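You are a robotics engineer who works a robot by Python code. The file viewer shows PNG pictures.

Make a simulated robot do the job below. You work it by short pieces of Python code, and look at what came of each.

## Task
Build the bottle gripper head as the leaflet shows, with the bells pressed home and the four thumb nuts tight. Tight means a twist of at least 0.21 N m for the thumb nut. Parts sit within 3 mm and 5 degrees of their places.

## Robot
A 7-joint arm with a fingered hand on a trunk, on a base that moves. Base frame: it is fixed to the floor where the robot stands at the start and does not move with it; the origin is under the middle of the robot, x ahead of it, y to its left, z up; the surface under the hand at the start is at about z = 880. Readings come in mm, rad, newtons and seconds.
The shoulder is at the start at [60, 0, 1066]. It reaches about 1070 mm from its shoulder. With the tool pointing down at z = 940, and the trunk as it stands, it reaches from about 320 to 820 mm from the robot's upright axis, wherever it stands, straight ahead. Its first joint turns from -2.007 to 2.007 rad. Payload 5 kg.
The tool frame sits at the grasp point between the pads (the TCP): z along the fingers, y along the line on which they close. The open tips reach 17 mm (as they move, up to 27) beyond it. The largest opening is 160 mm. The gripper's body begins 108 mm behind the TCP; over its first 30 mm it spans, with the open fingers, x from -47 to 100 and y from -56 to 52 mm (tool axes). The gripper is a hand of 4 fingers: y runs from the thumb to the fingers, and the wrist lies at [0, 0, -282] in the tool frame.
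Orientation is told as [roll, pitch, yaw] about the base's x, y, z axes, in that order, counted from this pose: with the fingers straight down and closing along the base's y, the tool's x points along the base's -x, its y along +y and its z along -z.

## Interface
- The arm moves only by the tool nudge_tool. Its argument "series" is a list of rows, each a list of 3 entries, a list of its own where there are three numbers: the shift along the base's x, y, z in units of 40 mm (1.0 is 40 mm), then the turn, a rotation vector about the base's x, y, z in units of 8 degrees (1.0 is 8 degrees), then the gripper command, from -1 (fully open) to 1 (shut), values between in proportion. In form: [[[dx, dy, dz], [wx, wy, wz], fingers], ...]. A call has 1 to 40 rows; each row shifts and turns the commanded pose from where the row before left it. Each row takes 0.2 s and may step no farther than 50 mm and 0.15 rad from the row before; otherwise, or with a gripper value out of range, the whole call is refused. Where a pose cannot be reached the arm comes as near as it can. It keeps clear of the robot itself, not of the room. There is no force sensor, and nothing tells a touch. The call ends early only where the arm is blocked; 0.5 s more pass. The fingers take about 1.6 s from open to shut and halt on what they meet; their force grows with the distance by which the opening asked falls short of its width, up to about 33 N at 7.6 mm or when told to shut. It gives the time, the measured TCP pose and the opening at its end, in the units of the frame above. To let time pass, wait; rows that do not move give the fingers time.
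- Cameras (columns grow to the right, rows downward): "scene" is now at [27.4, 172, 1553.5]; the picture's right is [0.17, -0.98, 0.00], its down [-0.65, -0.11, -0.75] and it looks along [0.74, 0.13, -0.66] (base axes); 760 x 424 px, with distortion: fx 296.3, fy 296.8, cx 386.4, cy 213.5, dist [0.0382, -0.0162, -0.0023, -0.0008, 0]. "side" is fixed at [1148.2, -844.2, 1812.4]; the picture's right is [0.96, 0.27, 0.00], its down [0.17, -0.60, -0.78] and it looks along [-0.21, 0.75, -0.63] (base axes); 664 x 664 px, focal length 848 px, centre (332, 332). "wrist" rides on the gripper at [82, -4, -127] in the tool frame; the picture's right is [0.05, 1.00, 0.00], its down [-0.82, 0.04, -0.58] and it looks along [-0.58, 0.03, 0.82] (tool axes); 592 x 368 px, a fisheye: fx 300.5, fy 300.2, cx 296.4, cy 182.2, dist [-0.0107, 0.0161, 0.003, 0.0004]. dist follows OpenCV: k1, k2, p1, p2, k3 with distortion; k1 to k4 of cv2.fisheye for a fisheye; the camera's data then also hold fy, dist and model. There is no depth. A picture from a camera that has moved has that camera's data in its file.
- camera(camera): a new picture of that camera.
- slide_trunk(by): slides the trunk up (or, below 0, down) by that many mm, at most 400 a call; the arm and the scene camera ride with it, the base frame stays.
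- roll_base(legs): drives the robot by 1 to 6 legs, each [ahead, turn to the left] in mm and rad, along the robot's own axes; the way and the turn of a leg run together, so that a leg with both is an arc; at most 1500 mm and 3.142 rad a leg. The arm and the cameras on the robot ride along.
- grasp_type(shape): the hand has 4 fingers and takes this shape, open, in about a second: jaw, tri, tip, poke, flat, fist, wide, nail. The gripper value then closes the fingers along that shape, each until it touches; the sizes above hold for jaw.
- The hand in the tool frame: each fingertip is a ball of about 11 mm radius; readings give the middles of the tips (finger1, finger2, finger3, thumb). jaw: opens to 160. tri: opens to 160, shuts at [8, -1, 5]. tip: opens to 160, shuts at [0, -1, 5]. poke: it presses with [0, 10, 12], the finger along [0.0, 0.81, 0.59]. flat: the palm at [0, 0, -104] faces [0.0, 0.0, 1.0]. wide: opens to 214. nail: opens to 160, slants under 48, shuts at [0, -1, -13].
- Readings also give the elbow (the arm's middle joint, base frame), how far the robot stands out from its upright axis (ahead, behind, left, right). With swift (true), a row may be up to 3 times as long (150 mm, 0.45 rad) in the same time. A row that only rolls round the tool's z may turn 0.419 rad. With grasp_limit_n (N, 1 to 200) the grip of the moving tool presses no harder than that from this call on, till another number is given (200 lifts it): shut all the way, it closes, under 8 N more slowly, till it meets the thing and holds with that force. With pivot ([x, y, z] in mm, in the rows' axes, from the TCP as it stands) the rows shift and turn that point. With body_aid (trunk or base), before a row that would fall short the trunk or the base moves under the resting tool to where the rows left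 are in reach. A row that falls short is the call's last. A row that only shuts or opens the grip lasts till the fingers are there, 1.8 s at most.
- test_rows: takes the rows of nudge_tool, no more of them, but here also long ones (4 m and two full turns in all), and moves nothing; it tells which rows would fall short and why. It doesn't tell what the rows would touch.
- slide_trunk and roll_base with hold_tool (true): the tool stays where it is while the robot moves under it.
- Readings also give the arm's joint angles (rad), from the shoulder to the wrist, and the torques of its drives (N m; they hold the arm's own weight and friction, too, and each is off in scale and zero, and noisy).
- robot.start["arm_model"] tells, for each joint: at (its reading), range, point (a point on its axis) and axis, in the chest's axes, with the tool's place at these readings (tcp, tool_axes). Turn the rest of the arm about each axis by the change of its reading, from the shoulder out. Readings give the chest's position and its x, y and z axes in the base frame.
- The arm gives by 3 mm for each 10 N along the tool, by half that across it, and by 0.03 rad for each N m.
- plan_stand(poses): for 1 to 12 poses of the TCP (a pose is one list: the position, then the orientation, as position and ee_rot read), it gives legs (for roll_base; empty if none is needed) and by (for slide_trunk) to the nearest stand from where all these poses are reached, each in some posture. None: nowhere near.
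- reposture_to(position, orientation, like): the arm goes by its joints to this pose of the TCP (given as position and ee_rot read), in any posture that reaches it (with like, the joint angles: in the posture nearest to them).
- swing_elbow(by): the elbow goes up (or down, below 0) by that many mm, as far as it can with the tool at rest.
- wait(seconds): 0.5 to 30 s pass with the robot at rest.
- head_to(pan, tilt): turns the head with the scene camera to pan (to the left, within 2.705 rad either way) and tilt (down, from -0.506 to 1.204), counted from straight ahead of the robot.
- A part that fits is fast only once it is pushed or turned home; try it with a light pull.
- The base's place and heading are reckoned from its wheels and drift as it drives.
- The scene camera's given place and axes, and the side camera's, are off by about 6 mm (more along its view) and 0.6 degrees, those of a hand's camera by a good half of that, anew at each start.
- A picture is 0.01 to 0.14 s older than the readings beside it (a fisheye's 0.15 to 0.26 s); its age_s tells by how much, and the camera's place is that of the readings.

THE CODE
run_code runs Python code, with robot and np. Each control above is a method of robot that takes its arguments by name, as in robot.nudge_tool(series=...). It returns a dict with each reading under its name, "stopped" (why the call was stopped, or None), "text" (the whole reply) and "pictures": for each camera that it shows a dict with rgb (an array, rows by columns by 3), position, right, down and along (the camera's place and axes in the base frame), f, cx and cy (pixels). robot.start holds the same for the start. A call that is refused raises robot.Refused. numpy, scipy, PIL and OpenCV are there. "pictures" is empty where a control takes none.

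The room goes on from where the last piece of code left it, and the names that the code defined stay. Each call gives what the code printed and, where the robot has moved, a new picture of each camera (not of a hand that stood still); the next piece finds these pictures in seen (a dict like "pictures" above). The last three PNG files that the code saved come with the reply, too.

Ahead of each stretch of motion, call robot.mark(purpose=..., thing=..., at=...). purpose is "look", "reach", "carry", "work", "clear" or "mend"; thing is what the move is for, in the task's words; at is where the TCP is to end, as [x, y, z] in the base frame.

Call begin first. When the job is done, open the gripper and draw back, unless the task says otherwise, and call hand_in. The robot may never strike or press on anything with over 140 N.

Request:
begin()

```text
The code runs in /workdir/runs/start0.
time_s: 0.0
position: [544.9, 1.3, 1083.3]
ee_rot: [0.0, -0.001, 0.0]
grip_width: 159.9
shape: jaw
fingertips: [[30.1, 89.6, 7.0], [0.3, 90.2, 7.4], [-30.4, 90.4, 7.1], [0.0, -92.2, 4.1]]
joint angles: [0.099, 0.152, 0.113, 1.716, -0.459, 1.513, -1.995]
joint torques: [-0.45, -12.52, -1.4, -9.45, 0.11, -0.05, -0.15]
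elbow: [157.6, -6.6, 1440.6]
trunk travel left (down, up): [-675.0, 315.0]
robot x, y, heading: [1.4, -1.9, -0.001]
stands out: [606.0, 302.0, 345.0, 345.0]
chest position: [-0.6, -0.5, 1066.8]
chest axes: [[1.0, 0.0, 0.0], [0.0, 1.0, -0.0001], [0.0, 0.0001, 1.0]]
head pan, tilt: [0.175, 0.719]
at 0 s; pictures: scene, wrist, side
```

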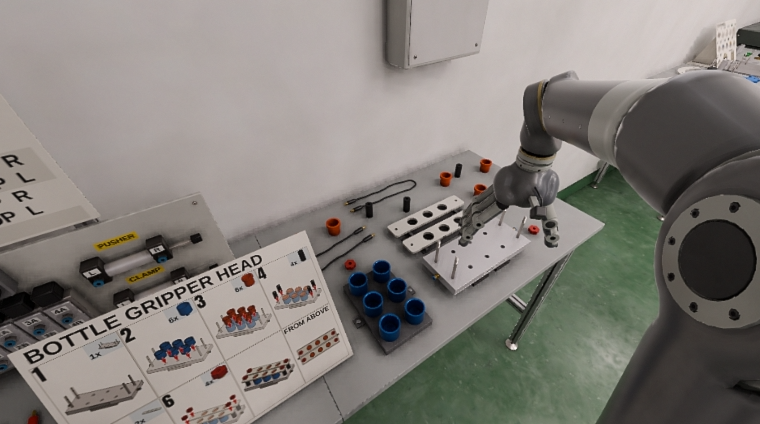

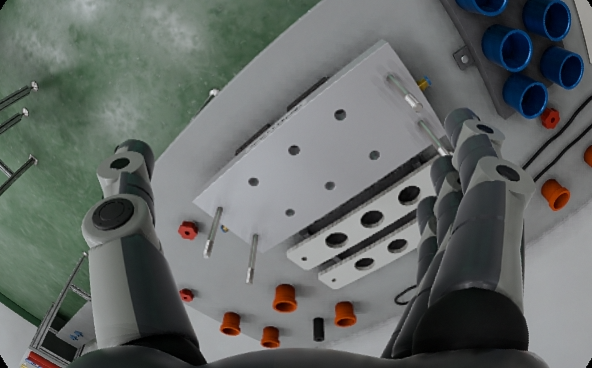

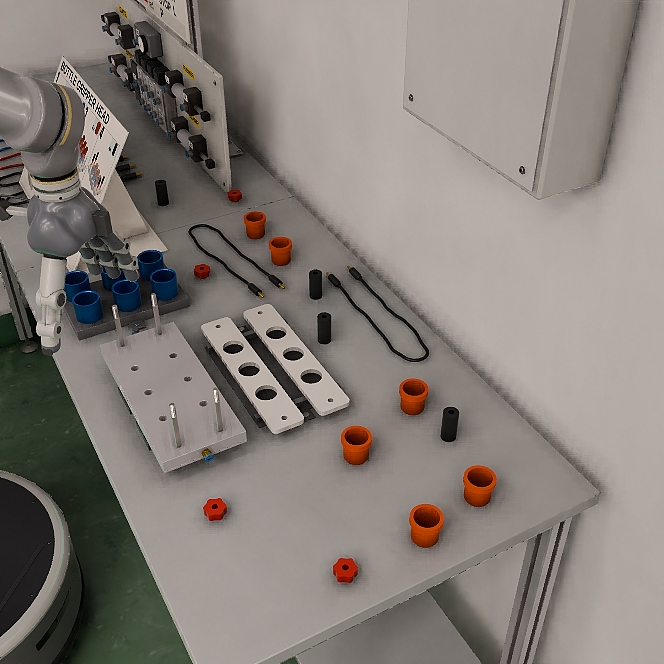

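```python
import numpy as np, cv2, os, json
from PIL import Image
S=robot.start
print(S.keys())
for k,p in S['pictures'].items():
    print(k,{a:(b if a!='rgb' else b.shape) for a,b in p.items()})
print(S['arm_model'])
def crop(img,box,s,name):
    x0,y0,x1,y1=box
    im=Image.fromarray(img[y0:y1,x0:x1]).resize(((x1-x0)*s,(y1-y0)*s),Image.LANCZOS)
    im.save(name); return name
crop(S['pictures']['scene']['rgb'],(0,220,380,424),4,'a.png')
crop(S['pictures']['side']['rgb'],(40,160,520,620),3,'b.png')
print(os.listdir('.'))
```

```text
dict_keys(['stopped', 'text', 'time_s', 'position', 'ee_rot', 'grip_width', 'shape', 'fingertips', 'joint angles', 'joint torques', 'elbow', 'trunk travel left (down, up)', 'robot x, y, heading', 'stands out', 'chest position', 'chest axes', 'head pan, tilt', 'pictures', 'arm_model'])
scene {'position': array([  27.4,  172. , 1553.5]), 'right': array([ 0.1729, -0.9849,  0.    ]), 'down': array([-0.6482, -0.1138, -0.7529]), 'along': array([ 0.7416,  0.1302, -0.6581]), 'f': 296.3, 'cx': 386.4, 'cy': 213.5, 'fy': 296.8, 'dist': array([ 0.0382, -0.0162, -0.0023, -0.0008,  0.    ]), 'model': 'radial', 'age_s': 0.027, 'rgb': (424, 760, 3)}
wrist {'position': array([ 462.6,   -3.5, 1209.7]), 'right': array([-0.0525,  0.9987, -0.0013]), 'down': array([0.815 , 0.0436, 0.5778]), 'along': array([ 0.577 ,  0.0293, -0.8162]), 'f': 300.5, 'cx': 296.4, 'cy': 182.2, 'fy': 300.2, 'dist': array([-0.0107,  0.0161,  0.003 ,  0.0004]), 'model': 'fisheye', 'age_s': 0.256, 'rgb': (368, 592, 3)}
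side {'position': array([1148.2, -844.2, 1812.4]), 'right': array([0.9637, 0.2669, 0.    ]), 'down': array([ 0.1672, -0.6039, -0.7793]), 'along': array([-0.208 ,  0.7511, -0.6266]), 'f': 847.7, 'cx': 332.0, 'cy': 332.0, 'age_s': 0.121, 'rgb': (664, 664, 3)}
{'at': [0.10001, 0.15237, 0.1131, 1.71653, -0.4592, 1.5139, -1.99509], 'range': [[-1.95477, 1.95477], [-0.31416, 2.70526], [-2.56563, 2.56563], [0.03491, 2.56563], [-2.86234, 2.86234], [-2.86234, 2.86234], [-3.00197, 3.00197]], 'point': [[60.0, -0.1, -99.9], [60.0, -0.1, 0.1], [77.5, -1.8, 114.8], [157.5, -5.4, 376.5], [289.3, -3.8, 377.5], [544.9, 0.5, 299.2], [544.9, 0.5, 229.2]], 'axis': [[0.0, 0.0001, -1.0], [0.0998, 0.995, 0.0001], [0.1511, -0.0152, 0.9884], [-0.0118, 0.9998, 0.0172], [0.9561, 0.0163, -0.2927], [0.3566, 0.7892, -0.5001], [0.0001, 0.0001, -1.0]], 'slides': [False, False, False, False, False, False, False], 'tcp': [544.9, 0.5, 17.5], 'tool_axes': [[-1.0, 0.0, -0.0001], [0.0, 1.0, 0.0001], [0.0001, 0.0001, -1.0]]}
['now.json', '.link', '.new', 'a.png', '.mark', '.shown', 'printed.txt', 'pics', 'b.png']
at 0 s; pictures: a.png, b.png
```

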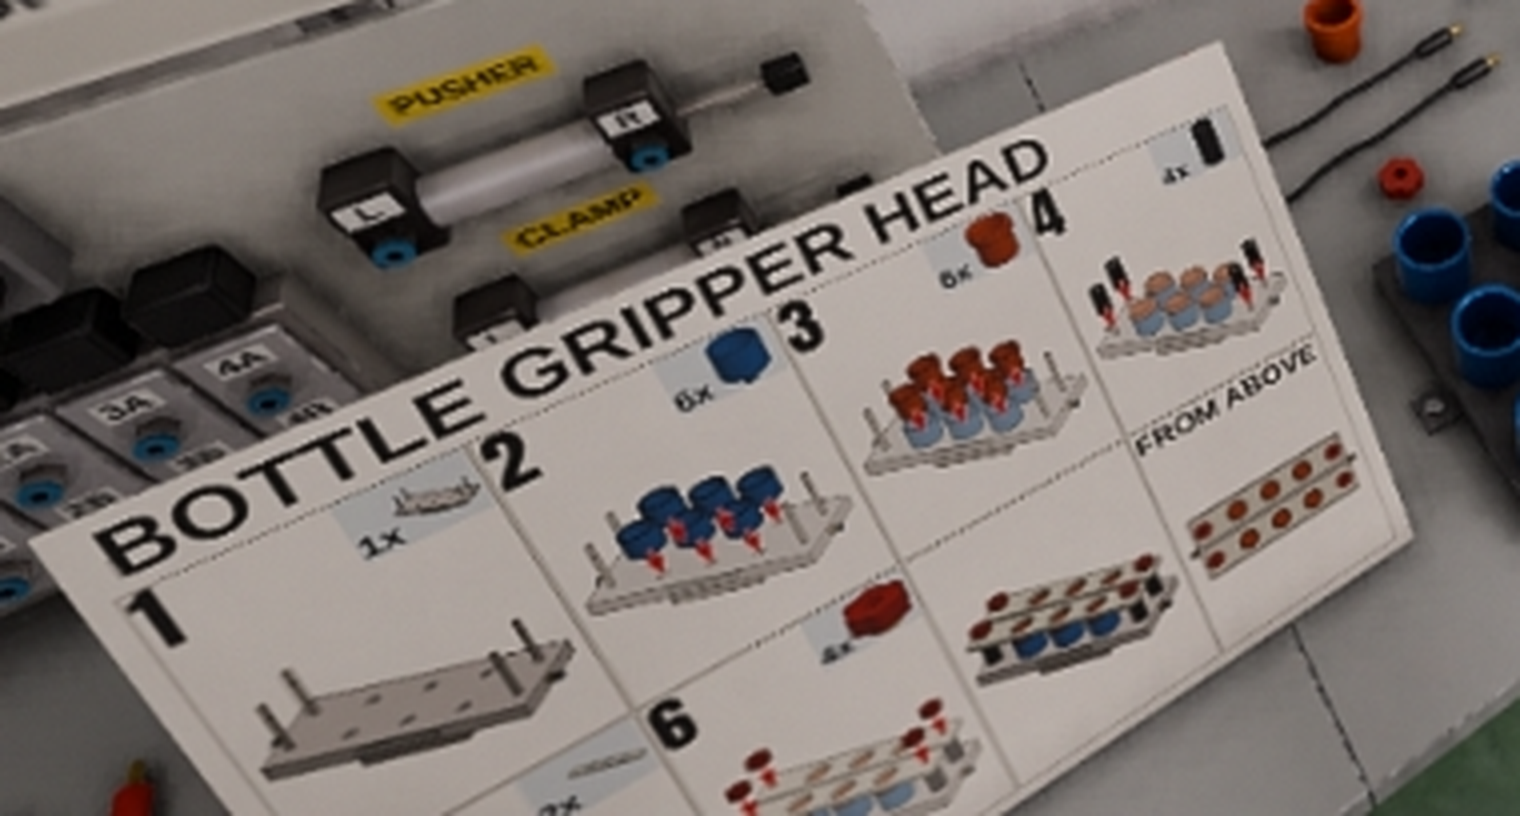

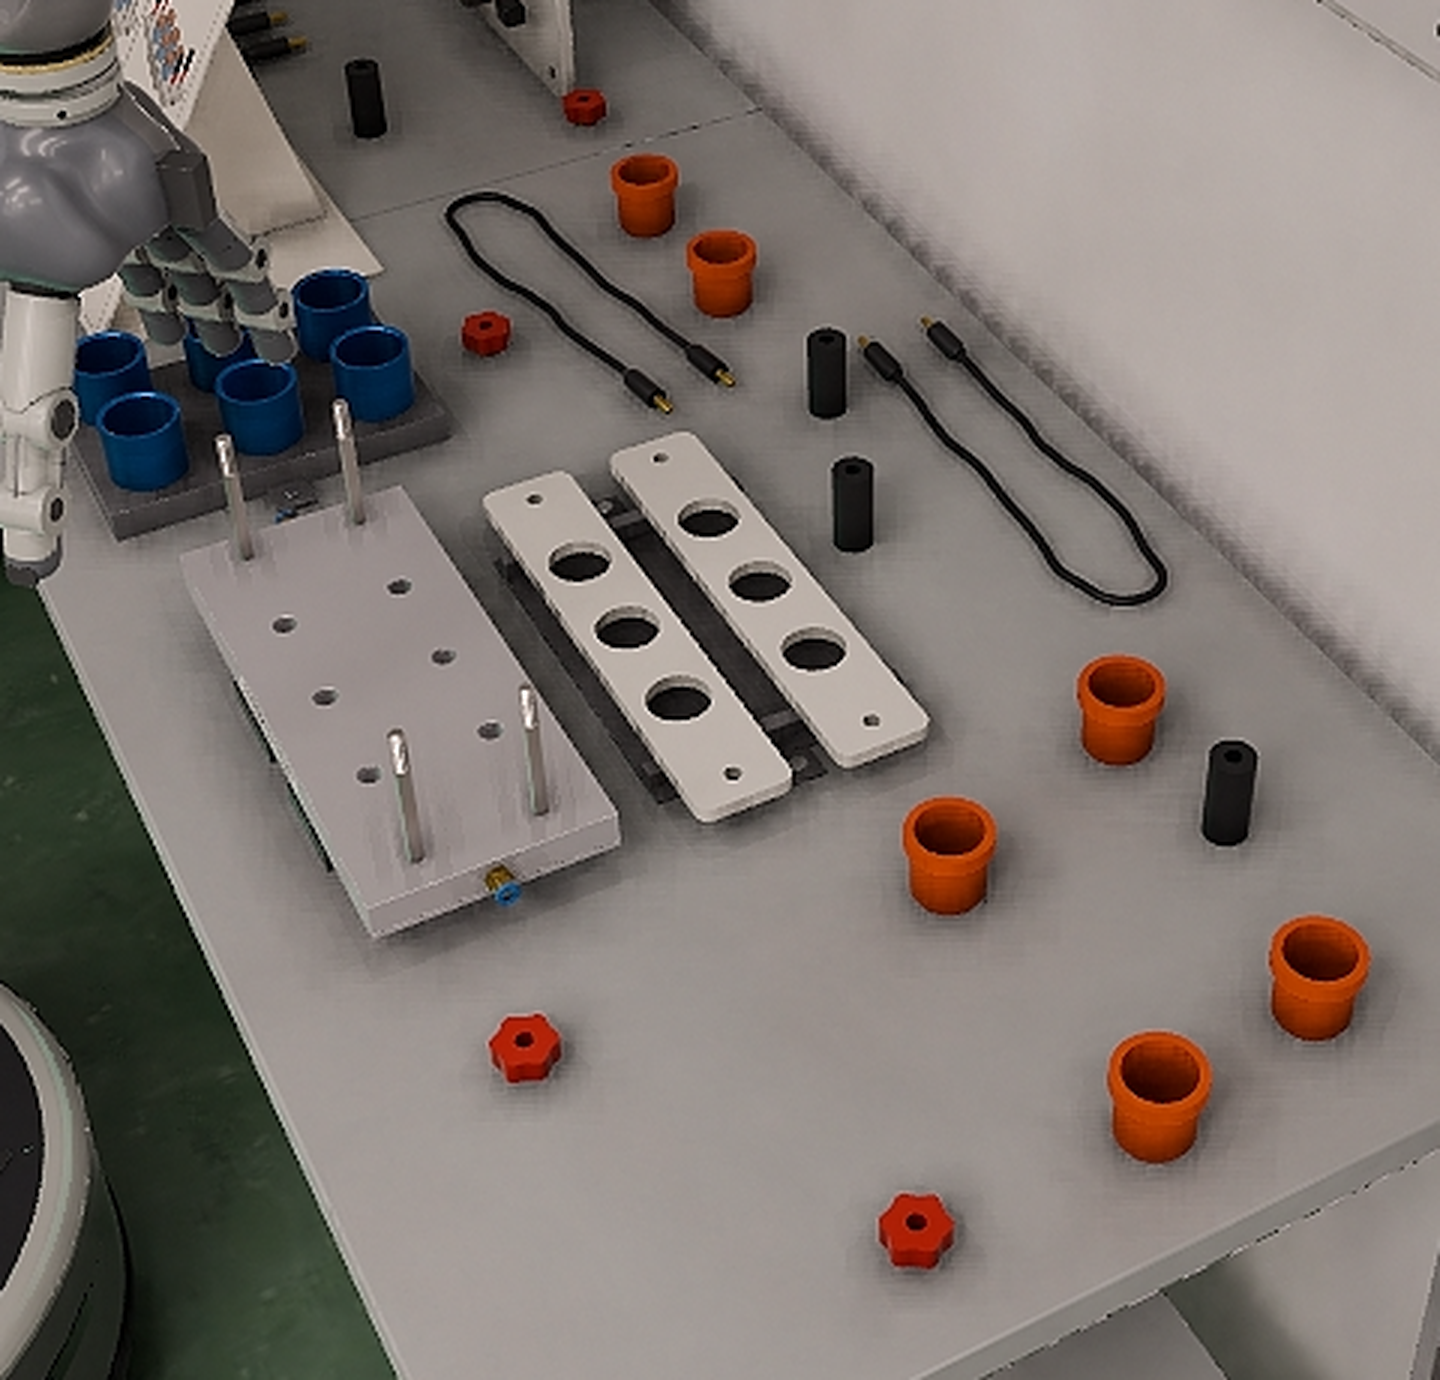

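```python
robot.mark(purpose="look", thing="leaflet", at=[544.9,1.3,1083.3])
r=robot.head_to(pan=0.85,tilt=0.85)
print(r['text']); print(r['pictures'].keys())
p=robot.camera(camera='scene')['pictures']['scene']
P_leaf=p
Image.fromarray(p['rgb']).resize((1520,848),Image.LANCZOS).save('a.png')
```

```text
time_s: 1.4
position: [544.9, 1.3, 1083.3]
ee_rot: [0.0, -0.001, 0.0]
grip_width: 159.9
shape: jaw
fingertips: [[30.1, 89.6, 7.0], [0.3, 90.2, 7.4], [-30.4, 90.4, 7.1], [0.0, -92.2, 4.1]]
joint angles: [0.099, 0.152, 0.113, 1.716, -0.459, 1.513, -1.995]
joint torques: [-0.09, -12.56, -0.53, -9.85, 0.1, 0.1, -0.17]
elbow: [157.6, -6.6, 1440.6]
trunk travel left (down, up): [-675.0, 315.0]
robot x, y, heading: [1.4, -1.9, -0.001]
stands out: [606.0, 302.0, 345.0, 345.0]
chest position: [-0.5, -0.5, 1066.8]
chest axes: [[1.0, 0.0, -0.0001], [0.0, 1.0, -0.0001], [0.0001, 0.0001, 1.0]]
head pan, tilt: [0.848, 0.848]
dict_keys([])
at 1 s; pictures: scene, wrist, side, a.png
```

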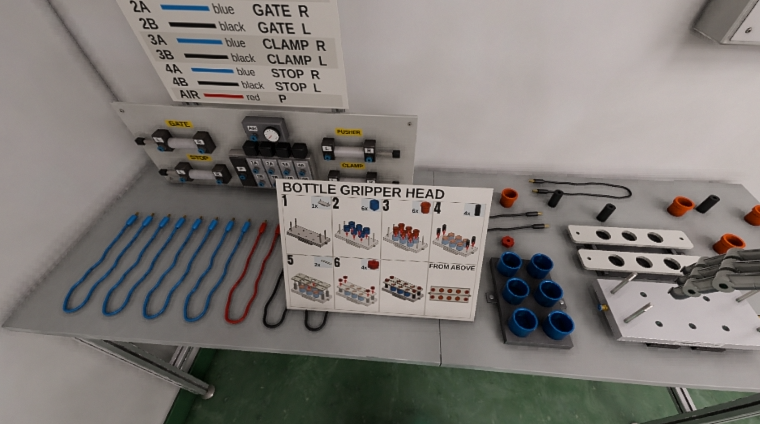

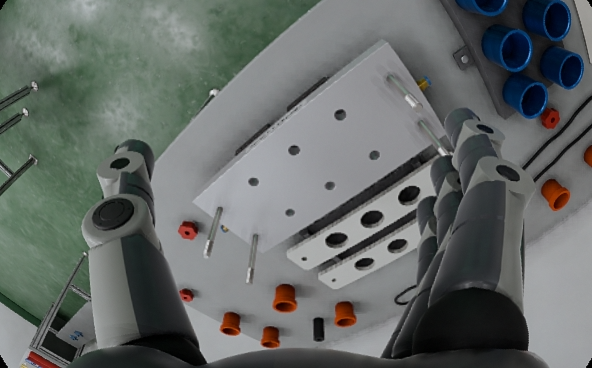

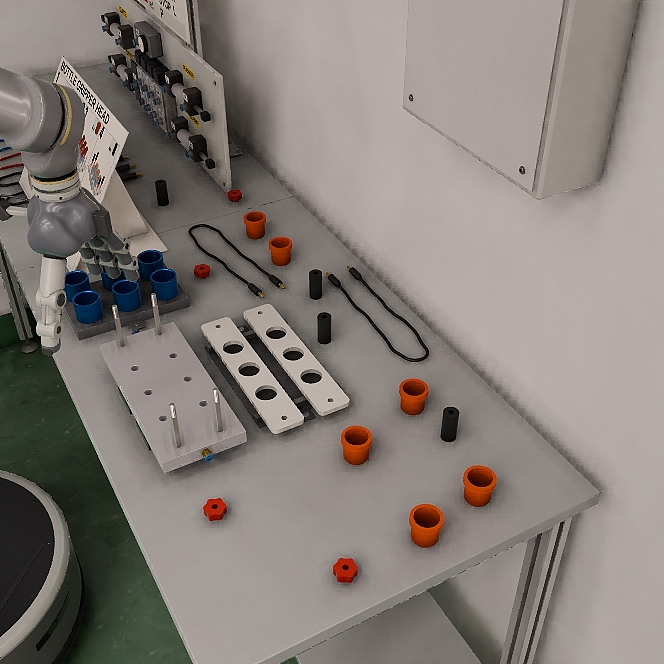

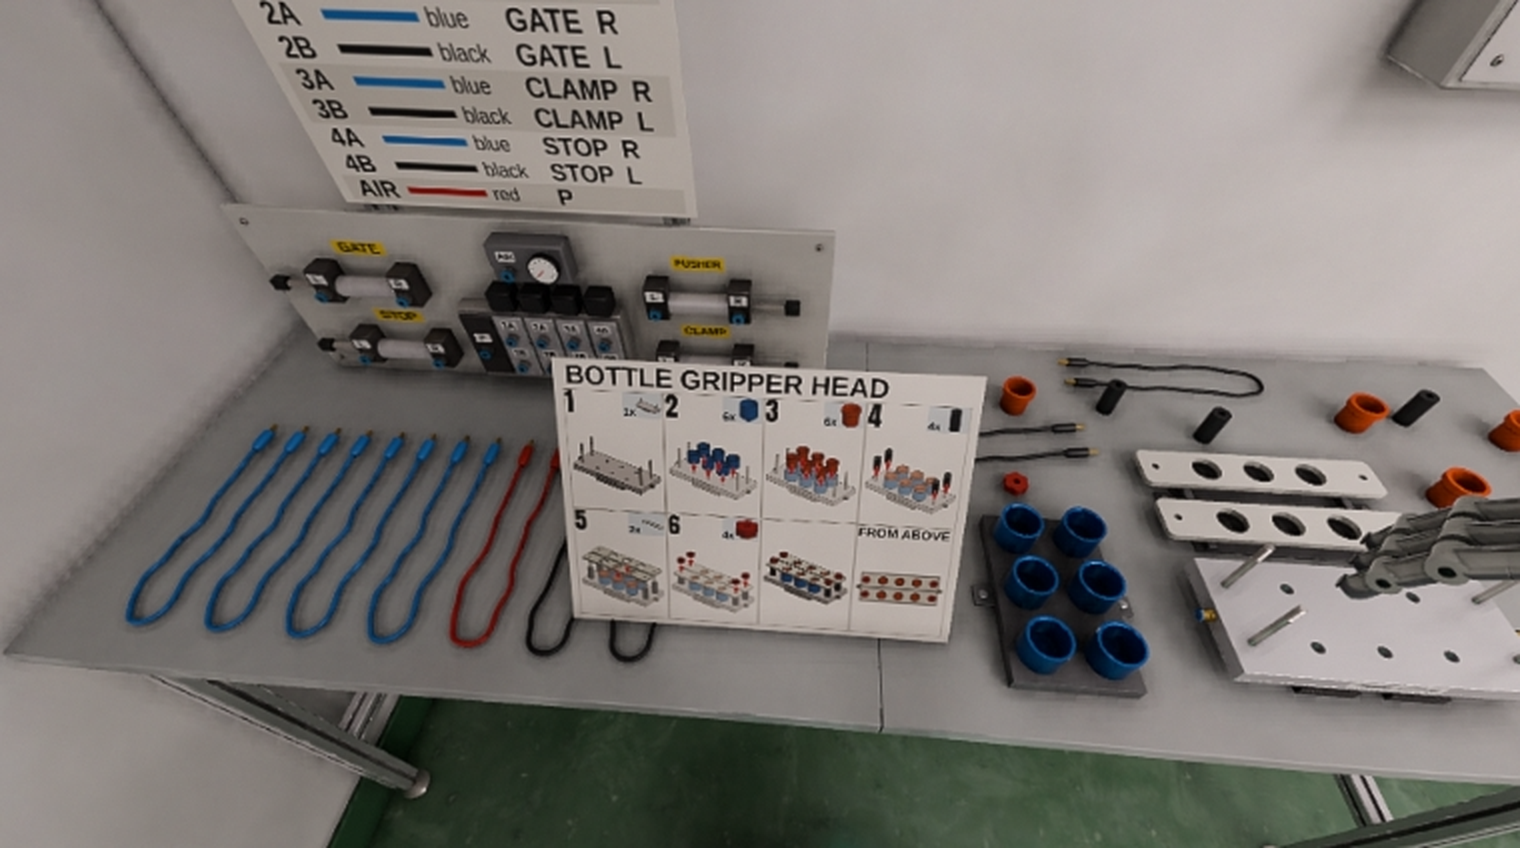

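```python
def avgpic(cam,n=8):
    ims=[]
    for i in range(n):
        p=robot.camera(camera=cam)['pictures'][cam]
        ims.append(p['rgb'].astype(float))
    q=dict(p); q['rgb']=np.mean(ims,0).round().astype(np.uint8)
    print(cam,np.std(ims,0).mean())
    return q
P_leaf=avgpic('scene',4)
crop(P_leaf['rgb'],(270,175,500,325),7,'a.png')
crop(P_leaf['rgb'],(480,170,760,360),5,'b.png')
```

```text
scene 0.6133921107750377
at 1 s; pictures: a.png, b.png
```

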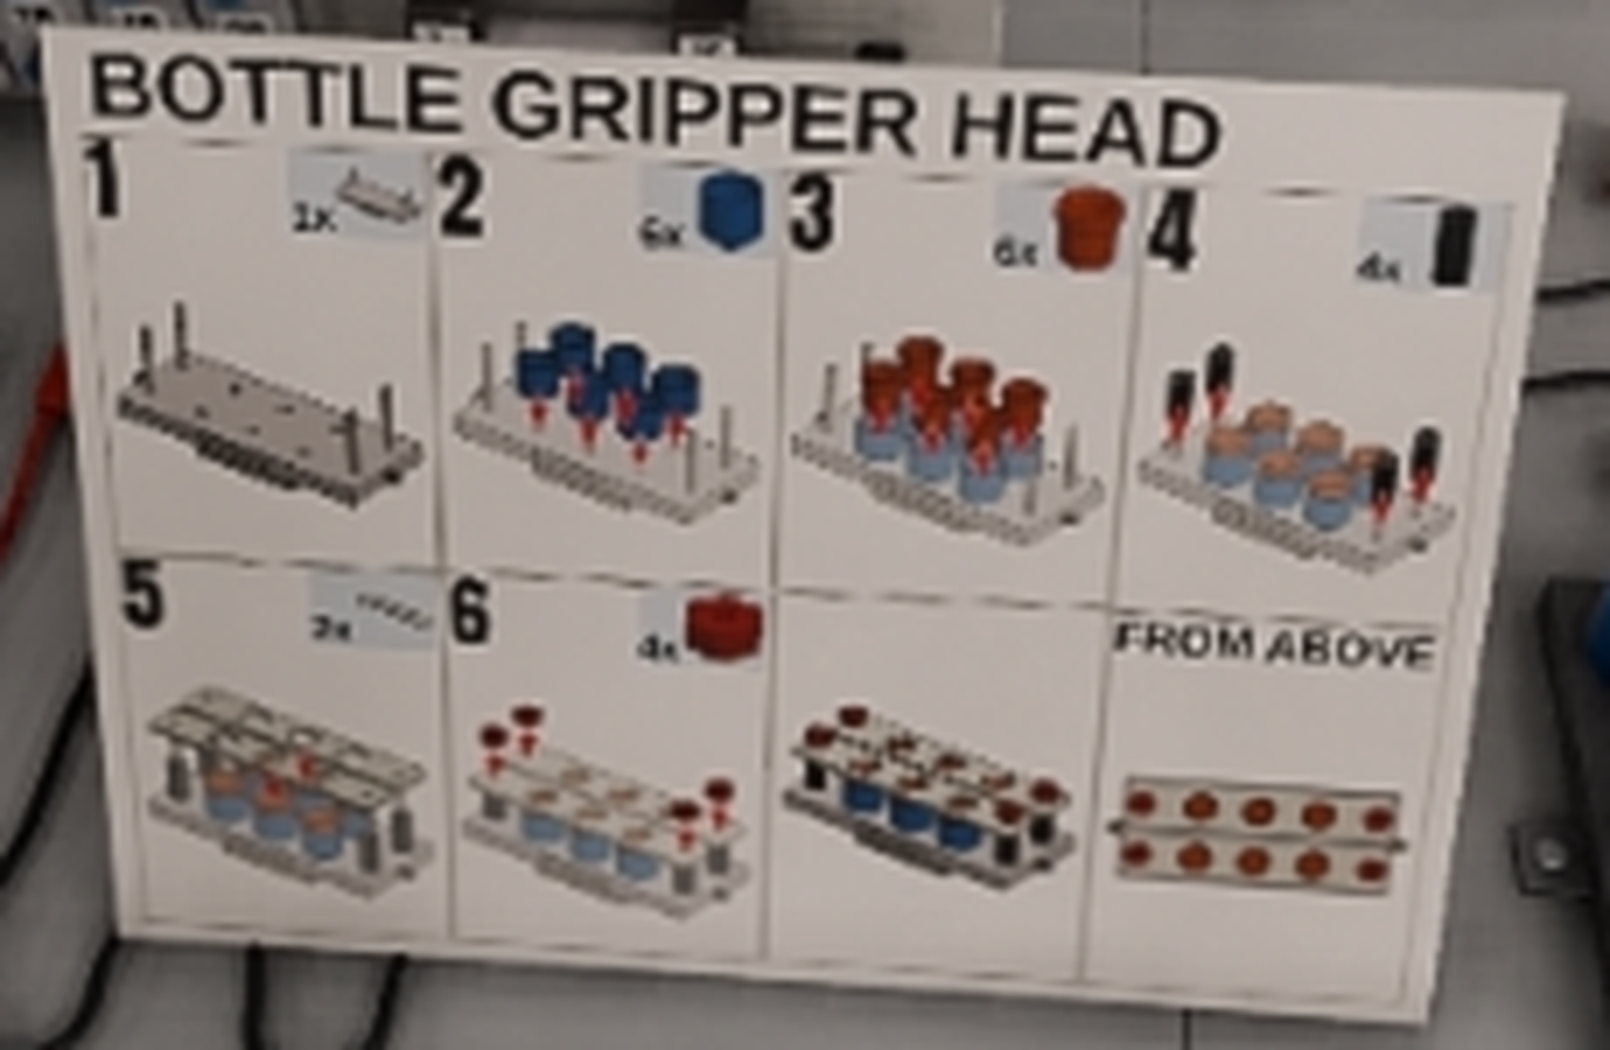

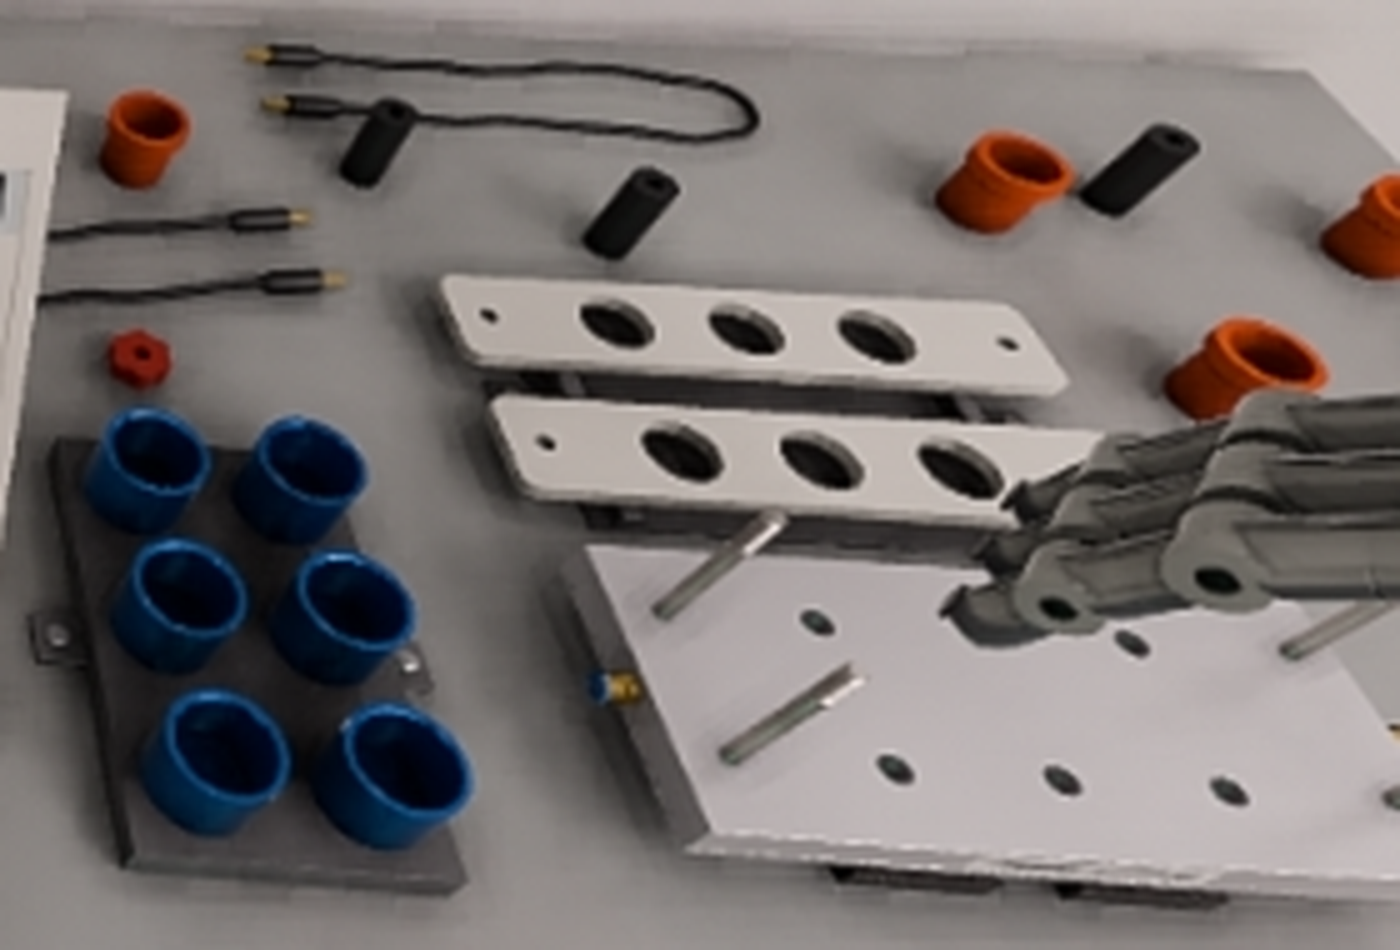

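```python
from scipy.spatial.transform import Rotation as Rot
from scipy.optimize import least_squares
np.set_printoptions(precision=2,suppress=True,linewidth=160)
def camR(p): 
    R=np.array([p['right'],p['down'],p['along']],float).T
    u,s,vt=np.linalg.svd(R); return u@vt
def proj_c(p,Xc):
    Xc=np.atleast_2d(Xc); f=p['f']; fy=p.get('fy',f); m=p.get('model')
    if m=='fisheye':
        k=p['dist']; r=np.hypot(Xc[:,0],Xc[:,1])+1e-12; th=np.arctan2(r,Xc[:,2])
        td=th*(1+k[0]*th**2+k[1]*th**4+k[2]*th**6+k[3]*th**8)
        x=Xc[:,0]/r*td; y=Xc[:,1]/r*td
    else:
        x=Xc[:,0]/Xc[:,2]; y=Xc[:,1]/Xc[:,2]
        if m=='radial':
            k1,k2,p1,p2,k3=p['dist']; r2=x*x+y*y; c=1+k1*r2+k2*r2**2+k3*r2**3
            x,y=x*c+2*p1*x*y+p2*(r2+2*x*x), y*c+p1*(r2+2*y*y)+2*p2*x*y
    return np.stack([f*x+p['cx'],fy*y+p['cy']],1)
def proj(p,X):
    X=np.atleast_2d(np.array(X,float)); return proj_c(p,(X-p['position'])@camR(p))
def ray(p,uv):
    f=p['f']; fy=p.get('fy',f); m=p.get('model')
    x=(uv[0]-p['cx'])/f; y=(uv[1]-p['cy'])/fy
    if m=='fisheye':
        k=p['dist']; td=np.hypot(x,y)+1e-12; th=td
        for i in range(20): th=td/(1+k[0]*th**2+k[1]*th**4+k[2]*th**6+k[3]*th**8)
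        d=np.array([x/td*np.sin(th),y/td*np.sin(th),np.cos(th)])
    elif m=='radial':
        K=np.array([[f,0,p['cx']],[0,fy,p['cy']],[0,0,1]])
        q=cv2.undistortPointsIter(np.array([[uv]],float),K,np.array(p['dist']),None,None,(3,50,1e-9))[0,0]
        d=np.array([q[0],q[1],1.])
    else: d=np.array([x,y,1.])
    d=camR(p)@d; return d/np.linalg.norm(d)
def onz(p,uv,z):
    d=ray(p,uv); return p['position']+d*(z-p['position'][2])/d[2]
def tri(obs):
    A=np.zeros((3,3));b=np.zeros(3)
    for p,uv in obs:
        d=ray(p,uv);M=np.eye(3)-np.outer(d,d);A+=M;b+=M@p['position']
    X=np.linalg.solve(A,b)
    return X,[float(np.linalg.norm(np.cross(X-p['position'],ray(p,uv))).round(1)) for p,uv in obs]
P_side=avgpic('side',6); P_w0=avgpic('wrist',6); P_s0=S['pictures']['scene']
def gridcrop(img,box,s,name,step=10,pts=None,gain=1.0):
    from PIL import ImageDraw
    x0,y0,x1,y1=box
    a=np.clip(255*(img[y0:y1,x0:x1]/255.)**(1/gain),0,255).astype(np.uint8)
    im=Image.fromarray(a).resize(((x1-x0)*s,(y1-y0)*s),Image.BICUBIC)
    d=ImageDraw.Draw(im)
    if step:
        for x in range(-(-x0//step)*step,x1,step):
            X=(x-x0+.5)*s; d.line([X,0,X,8],fill=(255,255,0)); d.text((X+2,8),str(x),fill=(255,255,0))
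        for y in range(-(-y0//step)*step,y1,step):
            Y=(y-y0+.5)*s; d.line([0,Y,8,Y],fill=(255,255,0)); d.text((10,Y-5),str(y),fill=(255,255,0))
    if pts is not None:
        for u,v in np.atleast_2d(pts):
            X=(u-x0+.5)*s;Y=(v-y0+.5)*s; d.ellipse([X-1.2,Y-1.2,X+1.2,Y+1.2],fill=(0,255,0))
    im.save(name)
gridcrop(P_w0['rgb'],(160,0,592,368),4,'a.png',20)
gridcrop(P_s0['rgb'],(310,140,610,360),5,'b.png',20)
gridcrop(P_side['rgb'],(50,230,360,490),5,'c.png',20)
```

```text
side 0.6615808580503162
wrist 5.207973403850132
at 1 s; pictures: a.png, b.png, c.png
```

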